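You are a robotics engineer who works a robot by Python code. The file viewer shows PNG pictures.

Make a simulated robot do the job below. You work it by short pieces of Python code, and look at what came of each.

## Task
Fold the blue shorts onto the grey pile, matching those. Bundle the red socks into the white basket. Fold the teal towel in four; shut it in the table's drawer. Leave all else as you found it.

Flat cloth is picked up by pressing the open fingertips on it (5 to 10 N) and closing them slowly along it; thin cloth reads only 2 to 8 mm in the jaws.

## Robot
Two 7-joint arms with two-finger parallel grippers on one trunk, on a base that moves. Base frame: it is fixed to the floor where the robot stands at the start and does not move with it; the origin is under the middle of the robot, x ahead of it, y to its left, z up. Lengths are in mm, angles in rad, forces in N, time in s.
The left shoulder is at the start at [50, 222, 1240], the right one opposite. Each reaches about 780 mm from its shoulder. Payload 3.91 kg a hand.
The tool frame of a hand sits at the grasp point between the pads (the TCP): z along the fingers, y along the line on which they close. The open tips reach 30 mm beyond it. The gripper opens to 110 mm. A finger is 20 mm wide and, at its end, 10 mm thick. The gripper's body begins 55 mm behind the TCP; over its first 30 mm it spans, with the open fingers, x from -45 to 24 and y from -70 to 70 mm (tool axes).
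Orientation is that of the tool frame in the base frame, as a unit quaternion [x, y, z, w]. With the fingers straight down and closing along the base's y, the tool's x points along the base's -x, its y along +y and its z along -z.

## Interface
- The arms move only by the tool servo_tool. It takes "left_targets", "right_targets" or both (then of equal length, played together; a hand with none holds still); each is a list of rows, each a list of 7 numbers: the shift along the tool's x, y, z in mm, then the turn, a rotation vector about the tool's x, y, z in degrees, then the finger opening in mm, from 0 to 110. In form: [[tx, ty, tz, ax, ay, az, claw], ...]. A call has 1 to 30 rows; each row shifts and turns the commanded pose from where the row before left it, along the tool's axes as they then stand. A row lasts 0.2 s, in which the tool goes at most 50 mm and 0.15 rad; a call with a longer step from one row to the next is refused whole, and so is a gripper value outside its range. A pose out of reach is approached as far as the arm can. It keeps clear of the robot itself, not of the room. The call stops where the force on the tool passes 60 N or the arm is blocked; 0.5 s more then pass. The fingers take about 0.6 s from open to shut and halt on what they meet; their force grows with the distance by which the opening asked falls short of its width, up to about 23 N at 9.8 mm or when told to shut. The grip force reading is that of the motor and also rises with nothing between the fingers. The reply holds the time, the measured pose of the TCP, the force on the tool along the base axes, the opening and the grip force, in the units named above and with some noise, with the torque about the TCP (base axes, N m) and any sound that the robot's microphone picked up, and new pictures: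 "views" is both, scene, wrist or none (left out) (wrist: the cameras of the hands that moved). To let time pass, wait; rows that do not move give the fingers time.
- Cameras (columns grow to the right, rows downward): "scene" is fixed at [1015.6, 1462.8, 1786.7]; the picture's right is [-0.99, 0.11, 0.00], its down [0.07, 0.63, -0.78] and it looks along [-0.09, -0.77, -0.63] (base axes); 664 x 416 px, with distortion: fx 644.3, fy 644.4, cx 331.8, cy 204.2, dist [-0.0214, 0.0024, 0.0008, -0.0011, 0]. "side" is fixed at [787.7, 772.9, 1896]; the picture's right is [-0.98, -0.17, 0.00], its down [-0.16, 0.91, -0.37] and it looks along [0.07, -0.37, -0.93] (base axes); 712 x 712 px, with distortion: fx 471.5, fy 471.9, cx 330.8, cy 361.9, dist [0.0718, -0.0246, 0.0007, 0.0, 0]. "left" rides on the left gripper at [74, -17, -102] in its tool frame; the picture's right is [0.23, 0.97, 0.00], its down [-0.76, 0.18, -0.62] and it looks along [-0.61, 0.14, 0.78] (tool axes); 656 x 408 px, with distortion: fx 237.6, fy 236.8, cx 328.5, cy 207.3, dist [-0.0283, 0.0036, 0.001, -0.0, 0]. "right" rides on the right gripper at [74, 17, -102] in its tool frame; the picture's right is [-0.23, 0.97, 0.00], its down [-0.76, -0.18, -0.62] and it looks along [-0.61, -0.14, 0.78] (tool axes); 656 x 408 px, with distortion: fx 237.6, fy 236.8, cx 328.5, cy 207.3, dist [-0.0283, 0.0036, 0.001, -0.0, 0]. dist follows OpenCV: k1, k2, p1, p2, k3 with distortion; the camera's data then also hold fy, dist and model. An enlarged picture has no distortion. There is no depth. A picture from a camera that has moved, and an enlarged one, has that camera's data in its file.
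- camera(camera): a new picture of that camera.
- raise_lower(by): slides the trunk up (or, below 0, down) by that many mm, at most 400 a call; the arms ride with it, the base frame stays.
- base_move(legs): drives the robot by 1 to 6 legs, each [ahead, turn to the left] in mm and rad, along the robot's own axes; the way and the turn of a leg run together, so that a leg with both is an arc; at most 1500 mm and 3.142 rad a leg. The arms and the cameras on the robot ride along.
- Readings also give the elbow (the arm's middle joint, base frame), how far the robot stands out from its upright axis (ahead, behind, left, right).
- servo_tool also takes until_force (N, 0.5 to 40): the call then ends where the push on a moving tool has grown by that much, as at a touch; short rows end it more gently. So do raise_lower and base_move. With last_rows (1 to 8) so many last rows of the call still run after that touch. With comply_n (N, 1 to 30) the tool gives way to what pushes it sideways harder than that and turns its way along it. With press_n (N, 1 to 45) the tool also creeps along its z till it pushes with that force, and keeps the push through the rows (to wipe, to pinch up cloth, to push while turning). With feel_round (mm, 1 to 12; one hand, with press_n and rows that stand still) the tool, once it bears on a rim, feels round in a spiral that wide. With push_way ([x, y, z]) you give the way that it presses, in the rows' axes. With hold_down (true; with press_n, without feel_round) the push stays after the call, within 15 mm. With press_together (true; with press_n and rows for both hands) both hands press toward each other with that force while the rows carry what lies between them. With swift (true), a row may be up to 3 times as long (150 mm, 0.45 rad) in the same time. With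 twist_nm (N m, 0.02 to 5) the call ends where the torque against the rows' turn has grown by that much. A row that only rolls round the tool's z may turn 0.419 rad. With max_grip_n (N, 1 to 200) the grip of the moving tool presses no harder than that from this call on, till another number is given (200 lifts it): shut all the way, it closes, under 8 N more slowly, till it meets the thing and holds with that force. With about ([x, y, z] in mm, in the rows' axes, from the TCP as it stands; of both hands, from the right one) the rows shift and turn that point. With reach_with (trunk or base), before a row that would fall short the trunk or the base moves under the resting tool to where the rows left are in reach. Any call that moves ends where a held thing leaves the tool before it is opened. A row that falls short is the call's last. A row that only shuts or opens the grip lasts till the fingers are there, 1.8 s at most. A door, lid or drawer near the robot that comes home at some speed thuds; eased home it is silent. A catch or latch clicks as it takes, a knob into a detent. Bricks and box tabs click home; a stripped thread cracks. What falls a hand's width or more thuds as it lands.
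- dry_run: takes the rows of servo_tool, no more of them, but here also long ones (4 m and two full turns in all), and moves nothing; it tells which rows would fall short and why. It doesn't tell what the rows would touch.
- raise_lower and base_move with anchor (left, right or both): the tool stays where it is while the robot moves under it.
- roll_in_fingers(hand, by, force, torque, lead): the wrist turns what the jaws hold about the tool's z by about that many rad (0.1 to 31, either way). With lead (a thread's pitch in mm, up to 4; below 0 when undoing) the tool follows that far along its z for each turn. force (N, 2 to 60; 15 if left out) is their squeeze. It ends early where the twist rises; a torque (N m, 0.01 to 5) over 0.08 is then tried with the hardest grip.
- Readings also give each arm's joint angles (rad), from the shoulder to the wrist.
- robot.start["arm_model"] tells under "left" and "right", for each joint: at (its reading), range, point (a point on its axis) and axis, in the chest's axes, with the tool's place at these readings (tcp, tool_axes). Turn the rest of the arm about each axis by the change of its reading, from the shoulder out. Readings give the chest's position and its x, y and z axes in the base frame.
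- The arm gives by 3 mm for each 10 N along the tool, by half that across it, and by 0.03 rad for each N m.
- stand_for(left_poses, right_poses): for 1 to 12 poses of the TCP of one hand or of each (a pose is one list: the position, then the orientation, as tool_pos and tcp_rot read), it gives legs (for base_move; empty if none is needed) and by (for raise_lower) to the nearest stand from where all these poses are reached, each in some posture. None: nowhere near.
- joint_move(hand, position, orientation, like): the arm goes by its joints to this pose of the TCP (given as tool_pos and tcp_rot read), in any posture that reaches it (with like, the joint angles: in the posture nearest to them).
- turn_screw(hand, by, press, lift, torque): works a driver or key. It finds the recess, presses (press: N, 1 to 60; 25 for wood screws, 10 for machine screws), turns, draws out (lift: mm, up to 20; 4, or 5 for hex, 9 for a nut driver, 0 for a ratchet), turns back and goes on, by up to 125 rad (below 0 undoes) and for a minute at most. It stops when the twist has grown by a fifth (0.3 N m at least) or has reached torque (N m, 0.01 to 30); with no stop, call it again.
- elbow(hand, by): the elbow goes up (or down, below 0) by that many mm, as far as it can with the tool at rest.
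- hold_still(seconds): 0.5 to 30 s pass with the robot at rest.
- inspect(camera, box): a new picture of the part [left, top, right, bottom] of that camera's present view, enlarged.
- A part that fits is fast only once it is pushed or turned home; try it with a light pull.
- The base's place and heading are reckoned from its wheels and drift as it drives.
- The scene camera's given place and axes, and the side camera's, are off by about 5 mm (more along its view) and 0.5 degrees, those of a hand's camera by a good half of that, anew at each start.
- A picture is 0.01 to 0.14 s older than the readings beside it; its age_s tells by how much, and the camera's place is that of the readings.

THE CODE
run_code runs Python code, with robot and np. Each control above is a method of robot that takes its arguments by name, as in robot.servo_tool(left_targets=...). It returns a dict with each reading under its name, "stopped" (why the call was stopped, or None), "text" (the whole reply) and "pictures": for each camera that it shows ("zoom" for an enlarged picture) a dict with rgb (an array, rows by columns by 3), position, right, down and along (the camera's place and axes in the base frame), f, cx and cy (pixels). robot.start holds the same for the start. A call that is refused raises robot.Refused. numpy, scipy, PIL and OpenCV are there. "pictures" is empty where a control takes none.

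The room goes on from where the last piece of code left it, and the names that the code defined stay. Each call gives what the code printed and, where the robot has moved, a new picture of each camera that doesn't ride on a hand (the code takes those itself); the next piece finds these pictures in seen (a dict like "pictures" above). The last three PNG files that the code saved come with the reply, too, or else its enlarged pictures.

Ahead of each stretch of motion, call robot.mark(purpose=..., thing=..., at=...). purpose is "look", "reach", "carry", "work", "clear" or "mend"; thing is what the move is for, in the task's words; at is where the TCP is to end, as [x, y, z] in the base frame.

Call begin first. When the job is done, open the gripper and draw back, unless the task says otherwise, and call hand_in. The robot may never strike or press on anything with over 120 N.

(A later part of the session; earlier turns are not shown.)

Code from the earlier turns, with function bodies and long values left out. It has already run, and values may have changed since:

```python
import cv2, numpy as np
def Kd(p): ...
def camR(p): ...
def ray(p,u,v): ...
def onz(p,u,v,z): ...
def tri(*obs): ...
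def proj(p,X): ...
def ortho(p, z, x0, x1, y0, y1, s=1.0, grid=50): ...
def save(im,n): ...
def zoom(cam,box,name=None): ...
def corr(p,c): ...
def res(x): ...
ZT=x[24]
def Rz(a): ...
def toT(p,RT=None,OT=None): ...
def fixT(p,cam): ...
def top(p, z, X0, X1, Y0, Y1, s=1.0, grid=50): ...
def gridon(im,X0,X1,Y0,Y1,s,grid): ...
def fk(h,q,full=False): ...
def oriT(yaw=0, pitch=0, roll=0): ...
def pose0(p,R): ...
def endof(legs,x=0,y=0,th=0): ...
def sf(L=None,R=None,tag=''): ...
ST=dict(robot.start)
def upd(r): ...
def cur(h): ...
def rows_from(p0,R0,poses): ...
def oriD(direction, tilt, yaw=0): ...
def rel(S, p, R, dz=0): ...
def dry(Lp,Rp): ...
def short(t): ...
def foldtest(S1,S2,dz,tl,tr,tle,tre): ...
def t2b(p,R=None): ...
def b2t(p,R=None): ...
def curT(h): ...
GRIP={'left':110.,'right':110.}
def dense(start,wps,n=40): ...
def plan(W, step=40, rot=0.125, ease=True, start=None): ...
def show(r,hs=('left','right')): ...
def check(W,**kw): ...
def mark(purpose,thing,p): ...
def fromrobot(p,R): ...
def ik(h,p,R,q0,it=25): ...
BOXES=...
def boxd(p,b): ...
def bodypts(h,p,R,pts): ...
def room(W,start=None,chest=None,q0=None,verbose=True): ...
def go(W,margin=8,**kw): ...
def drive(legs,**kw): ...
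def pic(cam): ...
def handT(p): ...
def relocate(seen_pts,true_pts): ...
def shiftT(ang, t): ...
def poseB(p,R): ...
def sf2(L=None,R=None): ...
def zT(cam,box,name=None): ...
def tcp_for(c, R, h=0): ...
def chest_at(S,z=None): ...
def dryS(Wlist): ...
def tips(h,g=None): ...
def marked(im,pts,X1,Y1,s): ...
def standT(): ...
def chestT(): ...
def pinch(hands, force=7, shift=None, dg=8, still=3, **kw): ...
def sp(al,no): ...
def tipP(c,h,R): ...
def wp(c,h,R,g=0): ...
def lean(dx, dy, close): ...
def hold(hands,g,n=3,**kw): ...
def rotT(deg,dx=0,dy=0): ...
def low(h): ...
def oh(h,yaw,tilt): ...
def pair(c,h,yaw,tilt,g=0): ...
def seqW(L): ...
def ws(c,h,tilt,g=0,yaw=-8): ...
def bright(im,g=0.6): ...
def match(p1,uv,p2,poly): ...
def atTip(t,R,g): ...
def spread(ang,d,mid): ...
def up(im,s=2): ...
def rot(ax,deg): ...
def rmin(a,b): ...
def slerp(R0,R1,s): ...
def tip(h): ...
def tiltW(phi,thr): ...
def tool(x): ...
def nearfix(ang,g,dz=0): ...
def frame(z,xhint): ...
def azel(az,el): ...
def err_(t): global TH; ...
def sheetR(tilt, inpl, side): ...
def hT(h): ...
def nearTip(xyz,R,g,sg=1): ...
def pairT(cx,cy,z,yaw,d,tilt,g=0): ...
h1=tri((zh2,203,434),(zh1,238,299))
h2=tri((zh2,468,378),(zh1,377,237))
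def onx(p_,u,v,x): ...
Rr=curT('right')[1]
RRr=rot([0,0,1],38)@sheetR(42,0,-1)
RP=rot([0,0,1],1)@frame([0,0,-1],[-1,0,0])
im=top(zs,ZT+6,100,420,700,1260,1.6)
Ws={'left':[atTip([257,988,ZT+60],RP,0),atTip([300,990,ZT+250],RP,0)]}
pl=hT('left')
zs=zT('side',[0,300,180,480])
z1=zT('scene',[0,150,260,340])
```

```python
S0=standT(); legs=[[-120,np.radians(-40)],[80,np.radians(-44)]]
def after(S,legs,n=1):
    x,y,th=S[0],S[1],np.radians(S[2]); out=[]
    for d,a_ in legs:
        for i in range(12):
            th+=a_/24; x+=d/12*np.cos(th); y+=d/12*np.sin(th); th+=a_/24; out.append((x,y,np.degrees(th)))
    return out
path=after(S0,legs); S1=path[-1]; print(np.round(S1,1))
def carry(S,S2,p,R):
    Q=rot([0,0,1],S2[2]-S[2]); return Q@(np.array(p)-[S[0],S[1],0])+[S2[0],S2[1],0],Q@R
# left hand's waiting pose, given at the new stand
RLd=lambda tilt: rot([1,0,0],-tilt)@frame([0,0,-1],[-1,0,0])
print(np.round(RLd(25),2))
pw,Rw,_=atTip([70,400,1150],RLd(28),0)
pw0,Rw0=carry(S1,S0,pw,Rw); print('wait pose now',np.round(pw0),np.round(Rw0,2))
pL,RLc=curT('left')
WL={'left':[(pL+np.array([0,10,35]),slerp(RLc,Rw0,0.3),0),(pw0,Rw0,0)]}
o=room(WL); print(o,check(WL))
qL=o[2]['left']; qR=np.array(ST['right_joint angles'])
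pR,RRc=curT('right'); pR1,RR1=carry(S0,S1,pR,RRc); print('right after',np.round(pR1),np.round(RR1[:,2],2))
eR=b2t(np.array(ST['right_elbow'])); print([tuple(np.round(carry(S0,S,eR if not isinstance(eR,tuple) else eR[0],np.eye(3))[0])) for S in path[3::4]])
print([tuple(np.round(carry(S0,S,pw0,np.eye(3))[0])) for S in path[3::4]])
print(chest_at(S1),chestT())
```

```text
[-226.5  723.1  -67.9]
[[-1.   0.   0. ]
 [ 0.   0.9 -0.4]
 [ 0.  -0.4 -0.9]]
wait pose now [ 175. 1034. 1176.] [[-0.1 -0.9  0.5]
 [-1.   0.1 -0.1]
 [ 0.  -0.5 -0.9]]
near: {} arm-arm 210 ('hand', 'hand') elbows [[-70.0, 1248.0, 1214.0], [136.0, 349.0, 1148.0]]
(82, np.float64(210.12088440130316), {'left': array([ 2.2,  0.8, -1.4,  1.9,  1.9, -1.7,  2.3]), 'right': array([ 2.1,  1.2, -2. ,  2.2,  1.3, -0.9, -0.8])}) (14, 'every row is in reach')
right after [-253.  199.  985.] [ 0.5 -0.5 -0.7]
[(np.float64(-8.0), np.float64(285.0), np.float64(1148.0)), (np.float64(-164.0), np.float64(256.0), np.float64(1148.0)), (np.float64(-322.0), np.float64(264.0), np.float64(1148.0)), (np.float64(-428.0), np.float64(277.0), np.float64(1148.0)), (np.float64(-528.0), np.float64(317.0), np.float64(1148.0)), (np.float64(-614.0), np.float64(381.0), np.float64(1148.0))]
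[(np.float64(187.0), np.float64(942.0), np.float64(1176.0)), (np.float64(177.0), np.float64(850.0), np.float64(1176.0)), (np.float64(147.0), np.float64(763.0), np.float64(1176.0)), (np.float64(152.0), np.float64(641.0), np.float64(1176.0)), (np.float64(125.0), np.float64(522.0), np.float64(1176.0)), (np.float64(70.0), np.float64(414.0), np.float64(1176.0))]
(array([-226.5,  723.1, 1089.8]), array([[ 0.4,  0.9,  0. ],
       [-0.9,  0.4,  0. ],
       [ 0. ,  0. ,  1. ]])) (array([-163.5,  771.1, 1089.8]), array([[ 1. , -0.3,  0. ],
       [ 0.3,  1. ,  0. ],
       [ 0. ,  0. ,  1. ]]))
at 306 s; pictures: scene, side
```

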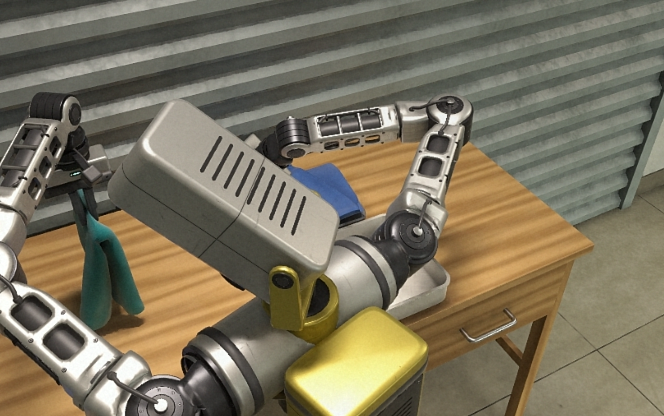

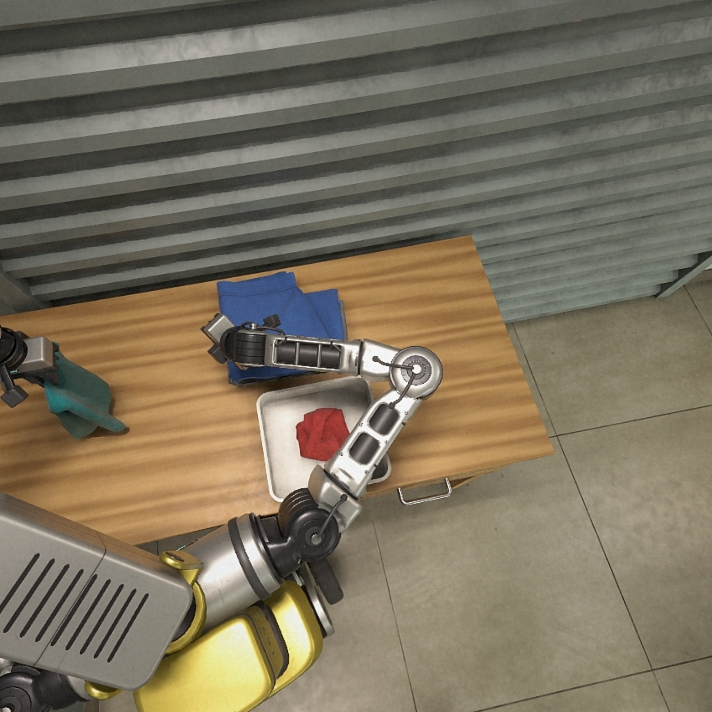

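```python
HB=np.array([-34,292,701.])
def RH(yaw,pitch): return rot([0,0,1],yaw)@sheetR(90-pitch,0,-1)
def RHb(az,pitch):
    z=azel(az,-pitch); y=np.cross(z,[0,1,0]); y/=np.linalg.norm(y)   # closing square to the bar
    if y[2]>0: y=-y
    return np.c_[np.cross(y,z),y,z]
def test(S,az,pitch,pull=330):
    pR1,RR1=carry(S0,S,pR,RRc); pw_,Rw_=carry(S0,S,pw0,Rw0)
    Rg=RHb(az,pitch); g=HB-Rg[:,2]*14
    W1={'right':[(g-Rg[:,2]*110+[0,0,30],Rg,40),(g,Rg,40),(g+[-pull/2,0,0],Rg,0),(g+[-pull,0,0],Rg,0)],'left':[(pw_,Rw_,0)]*4}
    o=room(W1,start={'right':(pR1,RR1,36),'left':(pw_,Rw_,0)},chest=chest_at(S),q0={'left':qL,'right':qR})
    print('   ',o)
    L_=[atTip([-140,175,1000],RLd(28),0),atTip([-140,170,860],RLd(28),0),atTip([-140,290,740],RLd(28),0),atTip([-140,380,660],RLd(20),0)]
    W2={'left':L_,'right':[(g+[-pull,0,0],Rg,0)]*4}
    o=room(W2,start={'right':(g+[-pull,0,0],Rg,0),'left':(pw_,Rw_,0)},chest=chest_at(S),q0=o[2])
    print('   ',o)
for S in (S1,(-226,715,-60)):
  for az,pitch in ((-25,30),(-35,35),(-15,40)):
    print(np.round(S),az,pitch); test(S,az,pitch)
```

```text
[-227.  723.  -68.] -25 30
near: {('right', 'pillar'): (-3, 'elbow'), ('right', 'table'): (48, 'hand')} arm-arm 320 ('cam', 'hand') elbows [[257.0, 680.0, 1214.0], [-668.0, 446.0, 1040.0]]
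    (-3, np.float64(320.46021424865836), {'left': array([ 2.2,  0.8, -1.4,  1.9,  1.9, -1.7,  2.3]), 'right': array([ 0.8,  1.4, -1.8,  1.9, -2.1, -0.4,  1.3])})
near: {('left', 'table'): (58, 'fore'), ('left', 'bF'): (15, 'fore'), ('right', 'pillar'): (-3, 'elbow')} arm-arm 137 ('cam', 'hand') elbows [[127.0, 536.0, 941.0], [-668.0, 446.0, 1040.0]]
    (-3, np.float64(136.50185486693198), {'left': array([ 1.1,  0.2, -1.8,  1.8,  0.6, -1.3,  3. ]), 'right': array([ 0.8,  1.4, -1.8,  1.9, -2.1, -0.4,  1.3])})
[-227.  723.  -68.] -35 35
near: {('right', 'pillar'): (1, 'elbow'), ('right', 'table'): (33, 'hand'), ('right', 'bF'): (51, 'hand'), ('right', 'bR'): (51, 'hand')} arm-arm 304 ('cam', 'hand') elbows [[257.0, 680.0, 1214.0], [-664.0, 435.0, 1051.0]]
    (1, np.float64(303.77751758332863), {'left': array([ 2.2,  0.8, -1.4,  1.9,  1.9, -1.7,  2.3]), 'right': array([ 1.1,  1.4, -2.2,  2. , -1.4, -0.4,  0.5])})
near: {('left', 'table'): (58, 'fore'), ('left', 'bF'): (15, 'fore'), ('right', 'pillar'): (1, 'elbow')} arm-arm 119 ('cam', 'hand') elbows [[127.0, 536.0, 941.0], [-664.0, 435.0, 1051.0]]
    (1, np.float64(119.24685457637872), {'left': array([ 1.1,  0.2, -1.8,  1.8,  0.6, -1.3,  3. ]), 'right': array([ 1.1,  1.4, -2.2,  2. , -1.4, -0.4,  0.5])})
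[-227.  723.  -68.] -15 40
near: {('right', 'pillar'): (-5, 'elbow'), ('right', 'table'): (34, 'hand')} arm-arm 316 ('cam', 'hand') elbows [[257.0, 680.0, 1214.0], [-670.0, 448.0, 1047.0]]
    (-5, np.float64(315.9440174903274), {'left': array([ 2.2,  0.8, -1.4,  1.9,  1.9, -1.7,  2.3]), 'right': array([ 0.8,  1.4, -1.7,  1.9, -0.1,  0.2, -0.7])})
near: {('left', 'table'): (58, 'fore'), ('left', 'bF'): (15, 'fore'), ('right', 'pillar'): (-5, 'elbow')} arm-arm 131 ('cam', 'hand') elbows [[127.0, 536.0, 941.0], [-670.0, 448.0, 1047.0]]
    (-5, np.float64(131.02795298390672), {'left': array([ 1.1,  0.2, -1.8,  1.8,  0.6, -1.3,  3. ]), 'right': array([ 0.8,  1.4, -1.7,  1.9, -0.1,  0.2, -0.7])})
[-226  715  -60] -25 30
near: {('right', 'pillar'): (22, 'elbow'), ('right', 'table'): (42, 'hand')} arm-arm 324 ('cam', 'wrist') elbows [[259.0, 739.0, 1214.0], [-643.0, 399.0, 1064.0]]
    (22, np.float64(323.9566990917267), {'left': array([ 2.2,  0.8, -1.4,  1.9,  1.9, -1.7,  2.3]), 'right': array([ 0.9,  1.5, -2.2,  1.9, -1.9, -0.6,  1.1])})
near: {('left', 'bF'): (26, 'fore'), ('right', 'pillar'): (22, 'elbow')} arm-arm 137 ('cam', 'hand') elbows [[118.0, 546.0, 960.0], [-643.0, 399.0, 1064.0]]
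    (22, np.float64(136.50026848821975), {'left': array([ 1.1,  0. , -1.9,  1.7,  0.7, -1.2,  3. ]), 'right': array([ 0.9,  1.5, -2.2,  1.9, -1.9, -0.6,  1.1])})
[-226  715  -60] -35 35
near: {('right', 'pillar'): (20, 'elbow'), ('right', 'table'): (28, 'hand'), ('right', 'bF'): (49, 'hand'), ('right', 'bR'): (49, 'hand')} arm-arm 315 ('cam', 'wrist') elbows [[259.0, 739.0, 1214.0], [-645.0, 401.0, 1068.0]]
    (20, np.float64(314.8000021333947), {'left': array([ 2.2,  0.8, -1.4,  1.9,  1.9, -1.7,  2.3]), 'right': array([ 1.2,  1.5, -2.4,  2. , -1.4, -0.6,  0.6])})
near: {('left', 'bF'): (26, 'fore'), ('right', 'pillar'): (20, 'elbow')} arm-arm 119 ('cam', 'hand') elbows [[118.0, 546.0, 960.0], [-645.0, 401.0, 1068.0]]
    (20, np.float64(119.2470270660659), {'left': array([ 1.1,  0. , -1.9,  1.7,  0.7, -1.2,  3. ]), 'right': array([ 1.2,  1.5, -2.4,  2. , -1.4, -0.6,  0.6])})
[-226  715  -60] -15 40
near: {('right', 'pillar'): (7, 'elbow'), ('right', 'table'): (42, 'hand')} arm-arm 327 ('cam', 'wrist') elbows [[259.0, 739.0, 1214.0], [-635.0, 385.0, 1089.0]]
    (7, np.float64(326.52013316683406), {'left': array([ 2.2,  0.8, -1.4,  1.9,  1.9, -1.7,  2.3]), 'right': array([-0.9,  1.7, -0.2,  1.9,  0.9,  0.4, -1.7])})
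near: {('left', 'bF'): (26, 'fore'), ('right', 'pillar'): (30, 'elbow')} arm-arm 131 ('cam', 'hand') elbows [[118.0, 546.0, 960.0], [-635.0, 385.0, 1089.0]]
    (26, np.float64(131.02077905109468), {'left': array([ 1.1,  0. , -1.9,  1.7,  0.7, -1.2,  3. ]), 'right': array([-0.9,  1.7, -0.2,  1.9,  0.9,  0.4, -1.7])})
at 306 s; pictures: none, as the robot has not moved
```

```python
BOXES['drawerL']=([-340,487,600],[0,507,772]); BOXES['drawerR']=([-340,78,600],[0,98,772])
DRW={k:BOXES.pop(k) for k in ('drawerL','drawerR')}
qL0=np.array(ST['left_joint angles']); pL,RLc=curT('left')
def test2(S,dz,az,pitch,pull=330,show_=False):
    up_=np.array([0,0,dz]); ch=chest_at(S); ch=(ch[0]+up_,ch[1])
    pR1,RR1=carry(S0,S,pR+up_,RRc); pL1,RL1=carry(S0,S,pL+up_,RLc)
    Rg=RHb(az,pitch); g=HB-Rg[:,2]*14
    pw_,Rw_,_=atTip([20,330,1140],RLd(22),0)
    W1={'right':[(g-Rg[:,2]*110+[0,0,30],Rg,40),(g,Rg,40),(g+[-pull/2,0,0],Rg,0),(g+[-pull,0,0],Rg,0)],'left':[(pw_,Rw_,0)]*4}
    o=room(W1,start={'right':(pR1,RR1,36),'left':(pL1,RL1,0)},chest=ch,q0={'left':qL0,'right':qR},verbose=show_)
    L_=[atTip([-140,190,1000],RLd(28),0),atTip([-140,170,860],RLd(28),0)]
    W2={'left':L_,'right':[(g+[-pull,0,0],Rg,0)]*2}
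    o2=room(W2,start={'right':(g+[-pull,0,0],Rg,0),'left':(pw_,Rw_,0)},chest=ch,q0=o[2],verbose=show_)
    L3=[atTip([-140,290,740],RLd(28),0),atTip([-140,380,660],RLd(20),0)]
    o3=room({'left':L3,'right':[(g+[-pull,0,0],Rg,0)]*2},start={'right':(g+[-pull,0,0],Rg,0),'left':L_[-1]},chest=ch,q0=o2[2],verbose=show_)
    print(np.round(S),dz,az,pitch,'|',o[0],o[2]['right'],'|',o2[0],o2[2]['left'],'|',o3[0],round(o3[1]),o3[2]['left'])
for S in ((-226,715,-68),(-226,700,-58),(-226,735,-75)):
    for dz in (80,130):
        test2(S,dz,-30,32)
test2((-226,705,-62),110,-30,32,show_=True)
```

```text
[-226  715  -68] 80 -30 32 | 35 [ 0.8  1.2 -2.1  1.6 -1.7 -0.6  0.9] | 39 [ 1.5 -0.1 -1.9  1.2  1.2 -1.   2.7] | 37 129 [ 0.9  0.2 -1.9  1.6  0.5 -1.1  3. ]
[-226  715  -68] 130 -30 32 | 36 [ 0.8  1.  -2.2  1.4 -1.7 -0.8  1. ] | 73 [ 1.4 -0.1 -1.9  1.1  1.1 -0.9  2.7] | 52 129 [ 0.8  0.1 -2.   1.4  0.5 -1.   3. ]
[-226  700  -58] 80 -30 32 | 34 [ 0.9  1.2 -2.4  1.7 -1.6 -0.9  0.8] | 83 [ 1.5 -0.3 -1.9  1.   1.3 -0.9  2.5] | 47 129 [ 1.  -0.  -2.1  1.5  0.6 -1.   3. ]
[-226  700  -58] 130 -30 32 | 36 [ 0.8  1.  -2.4  1.5 -1.5 -1.   0.9] | 119 [ 1.4 -0.4 -1.9  0.9  1.2 -0.9  2.5] | 57 129 [ 0.9 -0.1 -2.1  1.3  0.5 -0.9  2.9]
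[-226  735  -75] 80 -30 32 | 3 [ 0.8  1.1 -1.9  1.5 -2.  -0.4  1.2] | 20 [ 1.5  0.  -1.9  1.2  1.1 -1.   2.7] | 20 129 [ 0.9  0.2 -1.8  1.6  0.5 -1.1  3. ]
[-226  735  -75] 130 -30 32 | 4 [ 0.8  0.9 -2.   1.3 -2.  -0.6  1.2] | 55 [ 1.4 -0.  -1.9  1.1  1.1 -0.9  2.7] | 49 129 [ 0.8  0.2 -1.8  1.4  0.4 -1.   3. ]
near: {('right', 'table'): (40, 'hand')} arm-arm 195 ('hand', 'hand') elbows [[227.0, 608.0, 1299.0], [-579.0, 347.0, 1088.0]]
near: {} arm-arm 235 ('cam', 'hand') elbows [[43.0, 475.0, 1150.0], [-579.0, 347.0, 1088.0]]
near: {('left', 'bF'): (50, 'fore')} arm-arm 129 ('cam', 'hand') elbows [[90.0, 557.0, 1009.0], [-579.0, 347.0, 1088.0]]
[-226  705  -62] 110 -30 32 | 40 [ 0.8  1.1 -2.4  1.6 -1.6 -0.9  0.9] | 86 [ 1.4 -0.3 -1.9  1.   1.2 -0.9  2.6] | 50 129 [ 0.9  0.  -2.   1.4  0.5 -1.   3. ]
at 306 s; pictures: none, as the robot has not moved
```

```python
legs=[[-135,float(np.radians(-44))],[105,float(np.radians(-34))]]
S1=after(standT(),legs)[-1]; print(np.round(S1,1))
pe,_=carry(standT(),S1,curT('left')[0]+[0,0,110],np.eye(3))
mark('carry','teal towel',pe)
r=robot.raise_lower(by=110); upd(r); show(r)
r=drive(legs)
pl=hT('left'); pr=hT('right')
save(up(bright(pl['rgb'],0.7),1.3),'l'); save(up(bright(pr['rgb'],0.7),1.3),'r')
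```

```text
[-221.2  711.6  -61.9]
  > stops so far: 1
left T [ 300.8  992.1 1185.9] z-ax [  -0.    0. -100.] y-ax [ -2. 100.   0.] open 8.4 grip 22.1 F [ 0.9  0.8 -1.8] elbow [  67.5 1140.6 1294. ] q [1.9, 0.3, -1.5, 1.17, 1.8, -1.85, 0.66]
right T [ 355.2  689.9 1094.4] z-ax [ 53.  41. -74.] y-ax [-59. -46. -67.] open 36.6 grip 0.1 F [-0.1  4.2 -1.3] elbow [ 136.   348.9 1257. ] q [2.08, 1.17, -2.02, 2.15, 1.27, -0.89, -0.83]
t 308.1 stand [-163.3  771.1   16.1] chest z 1198.8 out [560.0, 290.0, 360.0, 560.0]
  > stops so far: 1
left T [  72.9  290.2 1187.1] z-ax [   0.    0. -100.] y-ax [98. 19.  0.] open 8.4 grip 21.0 F [-0.2 -0.8  1.3] elbow [ 178.8  544.9 1294. ] q [1.9, 0.3, -1.49, 1.17, 1.8, -1.85, 0.65]
right T [-214.8  184.8 1095.4] z-ax [ 50. -45. -74.] y-ax [-55.  50. -67.] open 36.6 grip 0.1 F [ 1.8  0.5 -1.1] elbow [-588.2  341.2 1257. ] q [2.08, 1.16, -2.02, 2.15, 1.27, -0.89, -0.83]
t 312.3 stand [-223.8  709.7  -64. ] chest z 1198.8 out [560.0, 290.0, 360.0, 560.0]
at 312 s; pictures: scene, side, l.png, r.png
```

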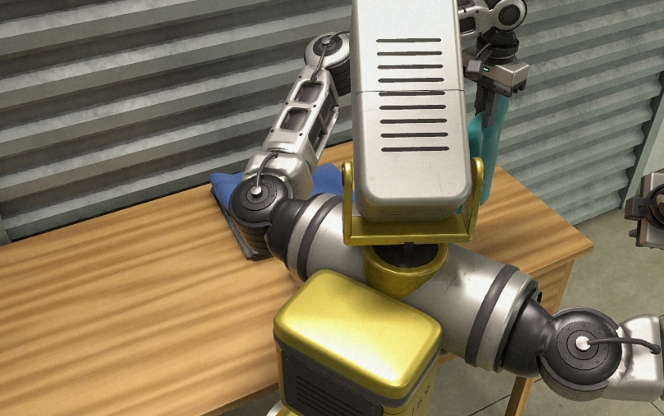

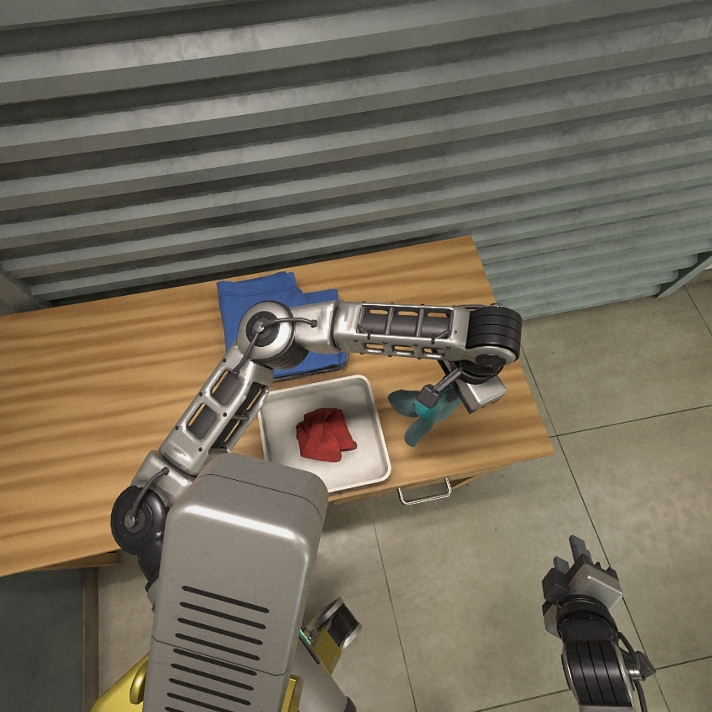

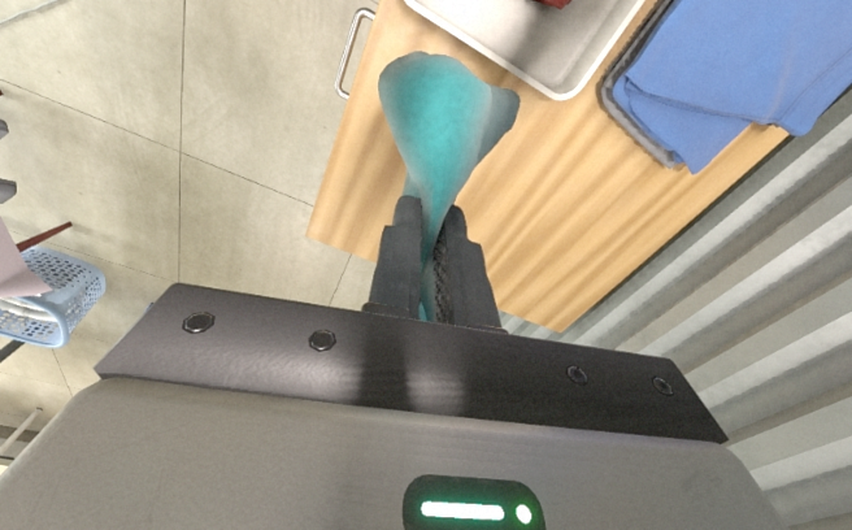

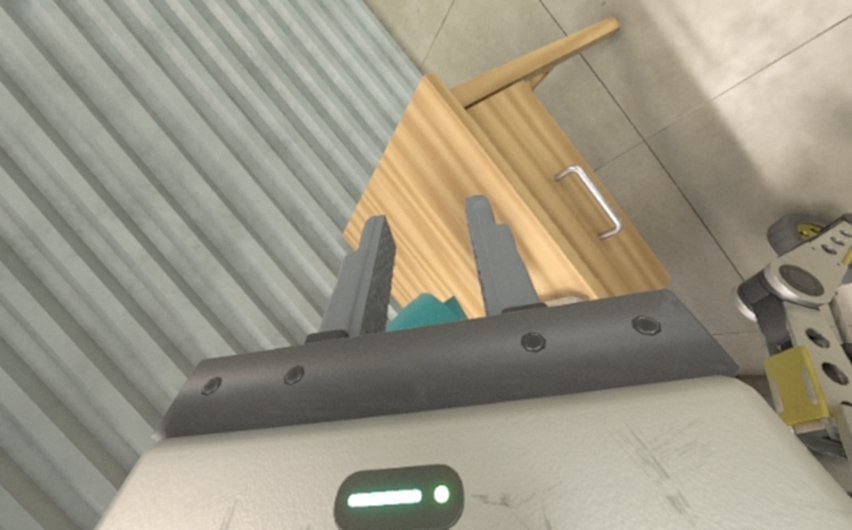

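```python
zl=zT('left',[220,0,320,200]); zr=zT('right',[380,90,540,230])
save(bright(zl['rgb'],0.9),'zl'); save(bright(zr['rgb'],0.9),'zr')
print('corners L',onz(pl,308/1.3,236/1.3,ZT),onz(pl,563/1.3,332/1.3,ZT))
print('corners R',onz(pr,424/1.3,75/1.3,ZT),onz(pr,342/1.3,234/1.3,ZT))
for P in ([-32,349,701],[-32,236,701]): print(proj(zl,np.array(P,float)),proj(zr,np.array(P,float)))
sd=fixT(pic('side'),'side'); print(onz(sd,554,454,ZT),onz(sd,471,236,ZT))
```

```text
corners L [-36.8 -10.1 802. ] [578.7 -38.6 802. ]
corners R [-36.8 -12.5 802. ] [584.6 -53.  802. ]
[[371.1  24.3]] [[360.9 270.1]]
[[338.6 149.2]] [[258.5 149.4]]
[ -1.1   2.2 802. ] [613.4  -1.4 802. ]
at 315 s; pictures: zl.png, zr.png
```

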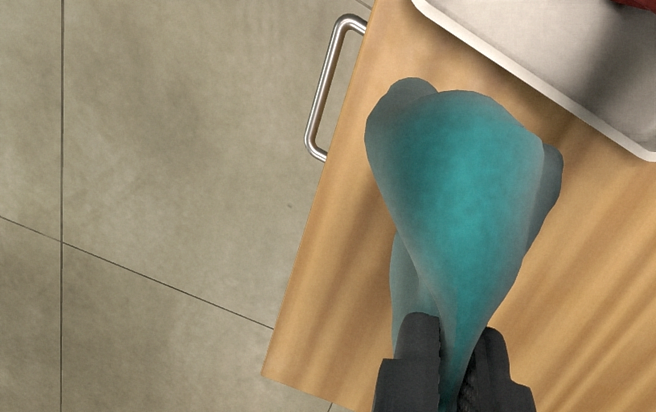

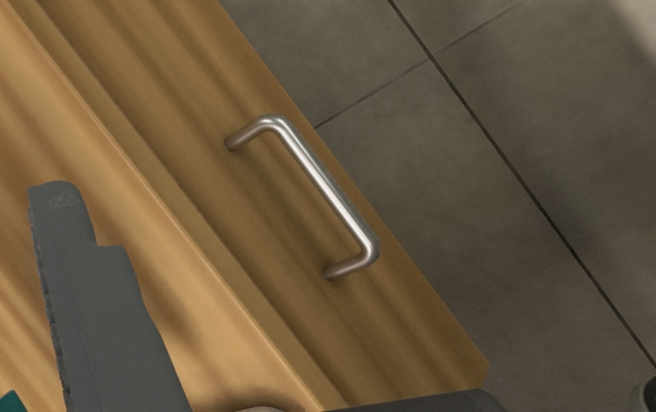

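```python
e1=tri((zl,345,21),(zr,371,251)); e2=tri((zl,310,147),(zr,274,122)); print(e1,e2)
seen_=[[-36.8,-11.3],[580,-42],e1[0][:2],e2[0][:2]]; true_=[[-1,2],[613.4,-1.4],h1[0][:2],h2[0][:2]]
print(relocate(np.array(seen_,float),np.array(true_,float)))
print(standT())
pl=hT('left'); pr=hT('right'); zl=zT('left',[220,0,320,200]); zr=zT('right',[380,90,540,230])
print('corners L',onz(pl,308/1.3,236/1.3,ZT),onz(pl,563/1.3,332/1.3,ZT))
print('corners R',onz(pr,424/1.3,75/1.3,ZT),onz(pr,342/1.3,234/1.3,ZT))
e1=tri((zl,345,21),(zr,371,251)); e2=tri((zl,310,147),(zr,274,122)); print(e1,e2)
print('drawer front lower-left',onx(zr,490,366,2),'roots',onx(zr,229,145,2),onx(zr,328,274,2))
sd=fixT(pic('side'),'side')
print([proj(sd,t) for t in tips('right')])
zs=zT('side',[520,510,640,630]); print([proj(zs,t) for t in tips('right')]); save(bright(zs['rgb'],0.7),'z2')
im=top(pl,ZT,-100,650,-50,750,1.0); save(bright(im,0.8),'t')
```

```text
(array([-52.7, 339. , 709.4]), [2.8, 2.8]) (array([-59. , 226.8, 710.3]), [0.9, 0.9])
relocated by 2.56 deg; residual [[-0.3, -1.4], [2.9, -1.1], [-1.2, 1.0], [-1.4, 1.5]] stand [-220.3  712.5  -61.5]
None
(np.float64(-220.3333354825358), np.float64(712.5214642030695), np.float64(-61.458199230702384))
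corners L [ -1.4   1.8 802. ] [614.2   0.8 802. ]
corners R [ -1.7  -0.7 802. ] [619.8 -13.5 802. ]
(array([-32.8, 349.9, 709.3]), [2.8, 2.8]) (array([-34. , 237.5, 710.2]), [0.9, 0.9])
drawer front lower-left [  2.  508.3 620.1] roots [  2.  232.4 710. ] [  2.  350.3 711.6]
[array([[575.4, 538.8]]), array([[559.8, 559.7]])]
[array([[335.5, 176.1]]), array([[242.2, 299.7]])]
at 317 s; pictures: z2.png, t.png
```

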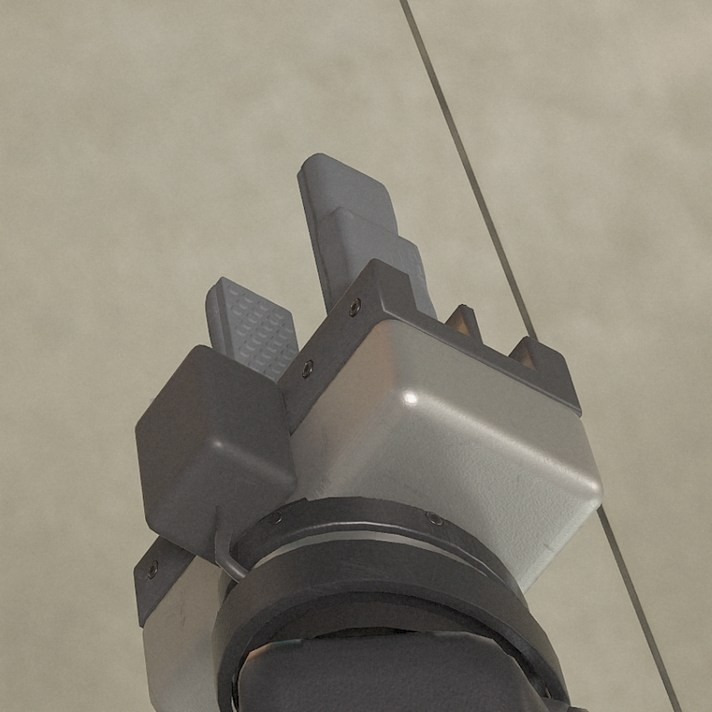

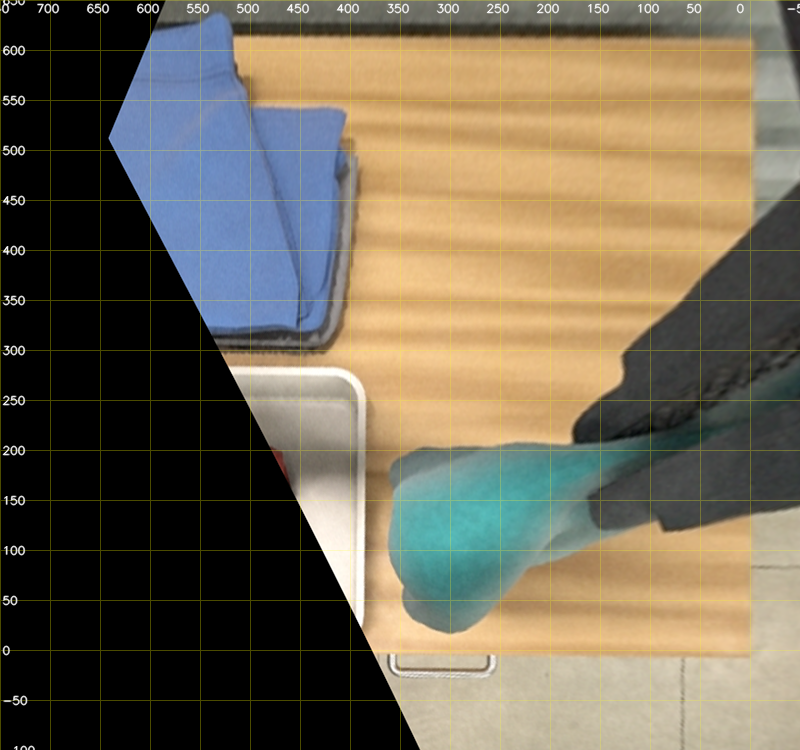

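```python
HB=np.array([-34,293,705.])
Rg=RHb(-28,33); g_=HB-Rg[:,2]*14
pw_,Rw_,_=atTip([45,320,1150],RLd(15),0)
pR,RRc=curT('right'); pL,RLc=curT('left')
pre=g_-Rg[:,2]*62
Ws={'right':[((pR+pre)/2+np.array([-25,25,0]),slerp(RRc,Rg,0.65),38),(pre,Rg,38)],'left':[((pL+pw_)/2,slerp(RLc,Rw_,0.5),0),(pw_,Rw_,0)]}
mark('reach','drawer',pre)
r=go(Ws,step=42,rot=0.13)
pr=hT('right'); save(up(bright(pr['rgb'],0.7),1.5),'r')
zs=zT('side',[380,440,520,580]); save(bright(zs['rgb'],0.7),'z2')
```

```text
near: {} arm-arm 205 ('hand', 'hand') elbows [[217.0, 601.0, 1304.0], [-437.0, 317.0, 1035.0]]
  > left joints allow a turn about the tool's z of: [5.236, -0.698]
  > right joints allow a turn about the tool's z of: [5.585, -3.491]
  > stops so far: 1
right T [-90.1 322.8 745.5] z-ax [ 74. -40. -54.] y-ax [-59.   0. -81.] open 36.6 grip 0.0 F [0.6 1.5 0.5] elbow [-439.6  319.8 1032. ] q [0.88, 0.62, -2.01, 1.69, -0.63, -0.74, 0.07]
left T [  44.9  327.1 1178.5] z-ax [  0. -26. -97.] y-ax [ -0.  97. -26.] open 8.4 grip 21.3 F [ 1.8 -0.   0.7] elbow [ 217.6  600.1 1303. ] q [1.95, 0.44, -1.53, 1.62, 1.76, -1.56, 2.28]
t 319.8 stand [-220.2  712.1  -61.5] chest z 1199.0 out [510.0, 290.0, 390.0, 450.0]
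at 320 s; pictures: scene, side, r.png, z2.png
```

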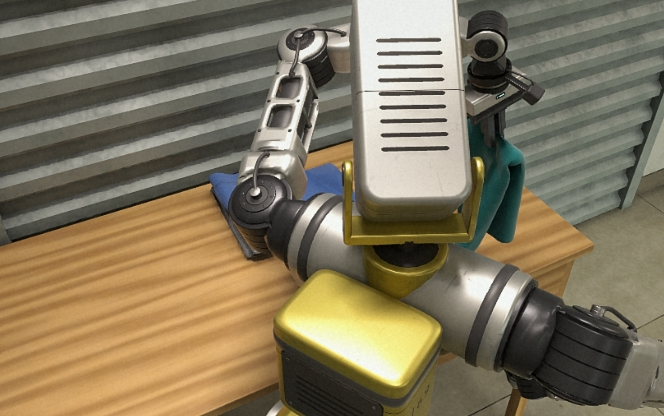

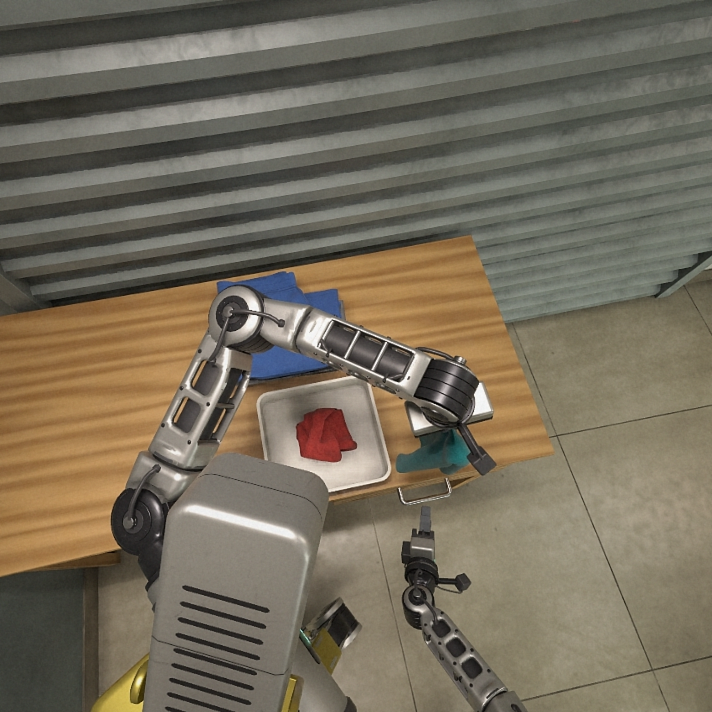

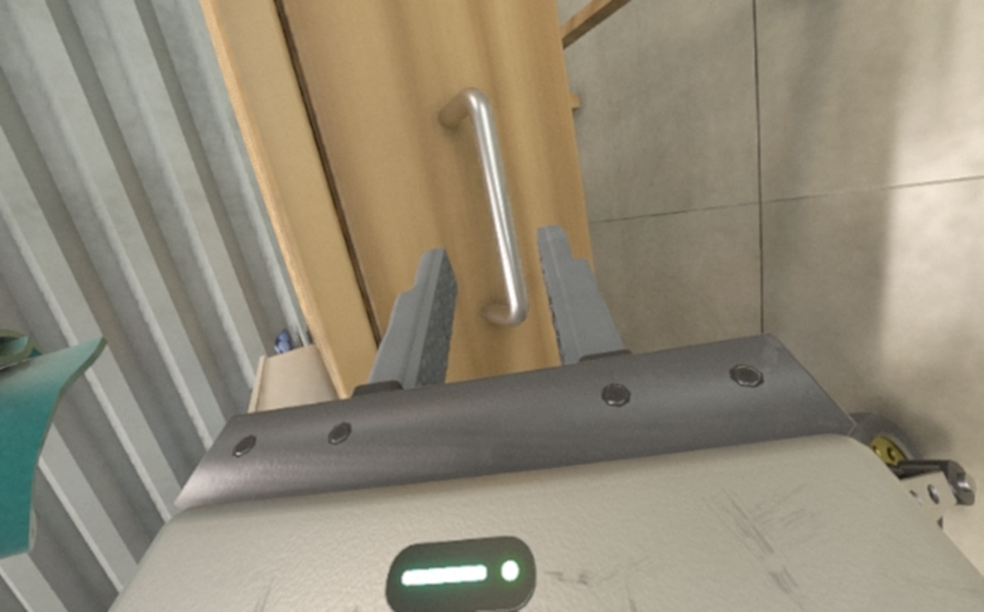

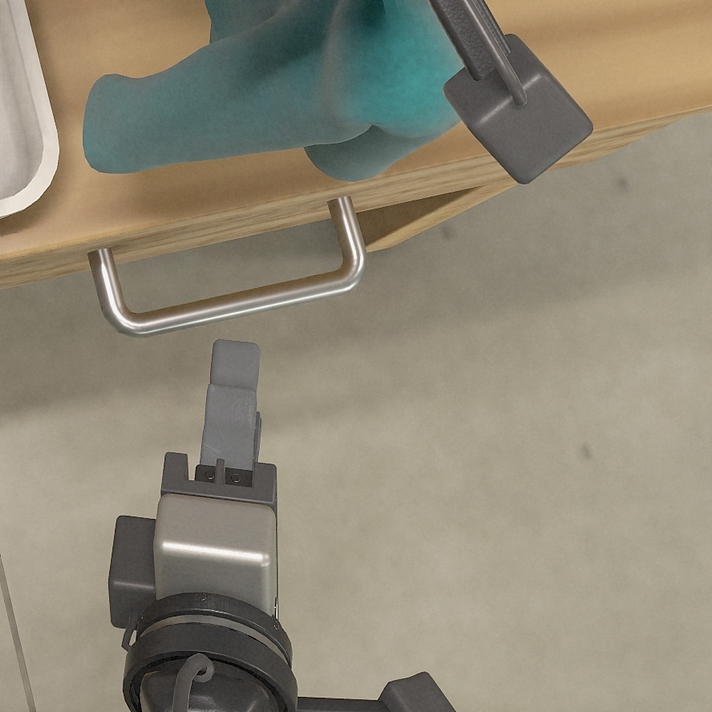

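```python
e1=tri((pr,519/1.5,316/1.5),(zr,371,251),(zs,125,325)); e2=tri((pr,476/1.5,97/1.5),(zr,274,122),(zs,354,279)); print(e1,e2)
print(tri((pr,519/1.5,316/1.5),(zs,125,325)),tri((pr,476/1.5,97/1.5),(zs,354,279)))
bm=match(zs,(242,305),pr,[(480/1.5,110/1.5),(518/1.5,300/1.5)]); print(bm)
HB=bm[0].copy(); HB[1]=293
assert abs(HB[0]+34)<5 and abs(HB[2]-705)<8
g_=HB-Rg[:,2]*16
mark('reach','drawer',g_)
r=go({'right':[(g_-Rg[:,2]*22,Rg,34),(g_,Rg,30)]},step=24,margin=-50)
r=robot.servo_tool(right_targets=[[0,0,0,0,0,0,0],[0,0,0,0,0,0,0],[0,0,0,0,0,0,0]]); upd(r); GRIP['right']=0; show(r,('right',))
pr=hT('right'); save(up(bright(pr['rgb'],0.7),1.3),'r0')
if 7<r['right_opening']<15:
    p,R=curT('right'); P_shut=p.copy()
    mark('work','drawer',p+[-180,0,0])
    r=go({'right':[(p+np.array([-180,0,0]),R,0)]},step=22,margin=-50,comply_n=8)
    pr=hT('right'); save(up(bright(pr['rgb'],0.7),1.3),'r')
```

```text
(array([-31.1, 349.8, 702.4]), [2.7, 3.2, 1.7]) (array([-32.9, 236.4, 702.5]), [2.4, 3.5, 1.5])
(array([-33. , 349.9, 701.7]), [1.4, 1.4]) (array([-34.2, 235.6, 700.6]), [0.0, 0.0])
(array([-35., 291., 700.]), 0.1, array([333., 140.]))
near: {('right', 'table'): (35, 'hand')} arm-arm 341 ('cam', 'upper') elbows [[217.0, 600.0, 1303.0], [-394.0, 332.0, 1010.0]]
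  > right joints allow a turn about the tool's z of: [5.236, -3.665]
  > stops so far: 1
right T [-47.5 299.7 709.5] z-ax [ 74. -39. -55.] y-ax [-59.  -0. -80.] open 31.6 grip 0.0 F [ 1.9  0.6 -0.1] elbow [-394.3  330.9 1011. ] q [0.85, 0.45, -1.97, 1.39, -0.67, -0.62, 0.17]
t 321.4 stand [-220.2  712.2  -61.5] chest z 1199.1 out [510.0, 290.0, 390.0, 410.0]
  > left_mean force: [0.57, -1.66, 0.7]
  > right_mean force: [1.06, -2.71, 0.19]
  > right joints allow a turn about the tool's z of: [5.236, -3.665]
  > stops so far: 1
right T [-46.6 299.3 709.9] z-ax [ 74. -39. -54.] y-ax [-59.  -1. -81.] open 11.8 grip 22.6 F [ 3.7 -0.1  0.7] elbow [-393.3  330.6 1011. ] q [0.85, 0.45, -1.97, 1.39, -0.67, -0.62, 0.17]
t 322.3 stand [-220.   712.2  -61.5] chest z 1199.2 out [510.0, 290.0, 390.0, 410.0]
near: {} arm-arm 356 ('cam', 'upper') elbows [[218.0, 600.0, 1303.0], [-531.0, 345.0, 1050.0]]
  > right joints allow a turn about the tool's z of: [6.283, -3.665]
  > stops so far: 1
right T [-226.4  299.9  710. ] z-ax [ 74. -39. -54.] y-ax [-59.  -0. -81.] open 11.8 grip 23.6 F [ 7.  -2.6 -2.6] elbow [-536.1  349.6 1047. ] q [0.7, 0.93, -1.94, 1.63, -1.23, -0.59, 0.49]
t 324.7 stand [-220.1  712.   -61.5] chest z 1199.2 out [510.0, 290.0, 390.0, 520.0]
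at 325 s; pictures: scene, side, r0.png, r.png
```

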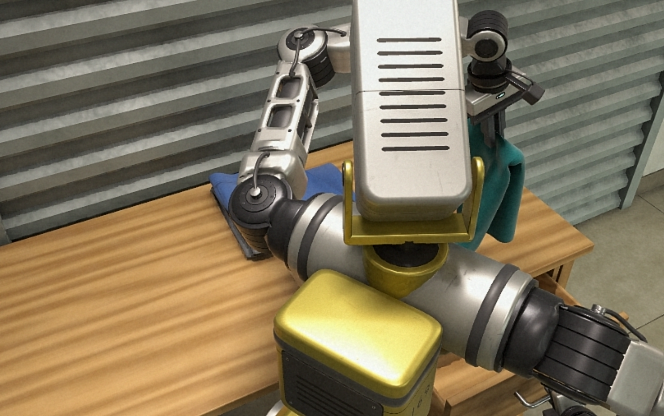

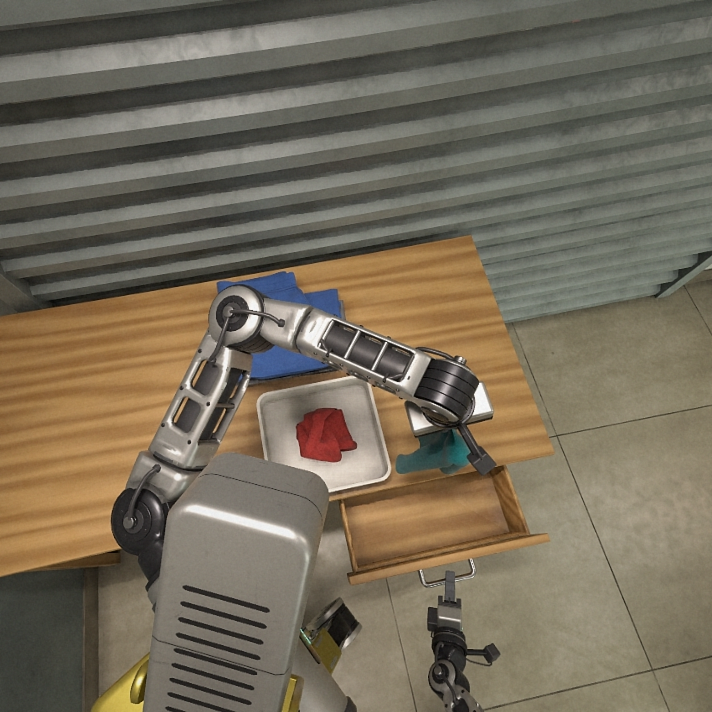

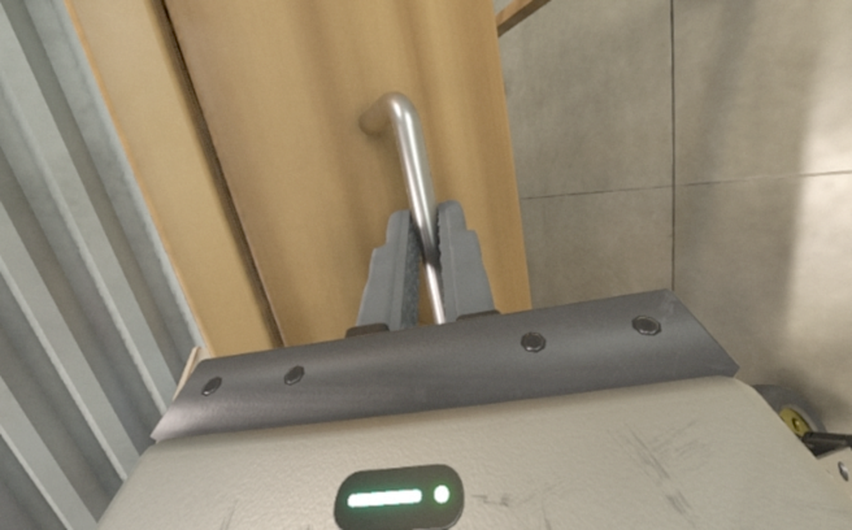

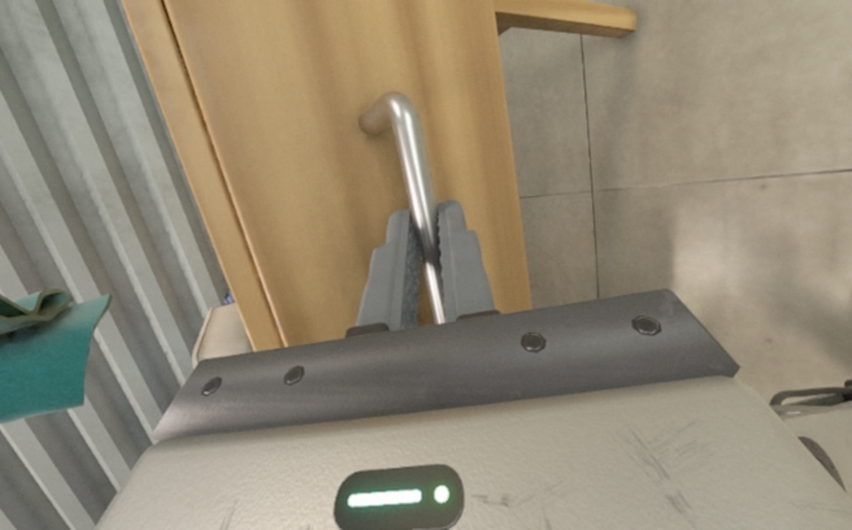

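```python
p,R=curT('right')
mark('work','drawer',p+[-115,0,0])
r=go({'right':[(p+np.array([-115,0,0]),R,0)]},step=15,margin=15,comply_n=8,until_force=14)
print(r['stopped'], P_shut[0]-curT('right')[0][0])
zs=zT('side',[310,440,600,680]); save(bright(zs['rgb'],0.7),'z2')
z1=zT('scene',[430,240,664,416]); save(bright(z1['rgb'],0.7),'z1')
pr=hT('right'); save(up(bright(pr['rgb'],0.7),1.3),'r')
```

```text
near: {} arm-arm 408 ('cam', 'upper') elbows [[218.0, 600.0, 1303.0], [-586.0, 368.0, 1083.0]]
STOPPED: stopped in row 8 (right hand): the force on the tool changed by as much as was asked; the commanded pose now lies on the row's line, as far along as the tool got
  > right joints allow a turn about the tool's z of: [2.094, -3.665]
  > the trunk leant on something, up to 16 N
  > stops so far: 1
  > stopped in row 8 (right hand): the force on the tool changed by as much as was asked; the commanded pose now lies on the row's line, as far along as the tool got
right T [-309.   300.1  709.9] z-ax [ 75. -39. -54.] y-ax [-58.  -0. -81.] open 11.8 grip 23.2 F [ 4.4 -0.6  0.5] elbow [-576.3  365.2 1072. ] q [0.64, 1.09, -1.98, 1.61, -1.57, -0.65, 0.8]
t 329.0 stand [-220.2  712.3  -61.5] chest z 1199.2 out [510.0, 290.0, 390.0, 540.0]
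stopped in row 8 (right hand): the force on the tool changed by as much as was asked; the commanded pose now lies on the row's line, as far along as the tool got 262.3898388607799
at 329 s; pictures: scene, side, z2.png, z1.png, r.png
```

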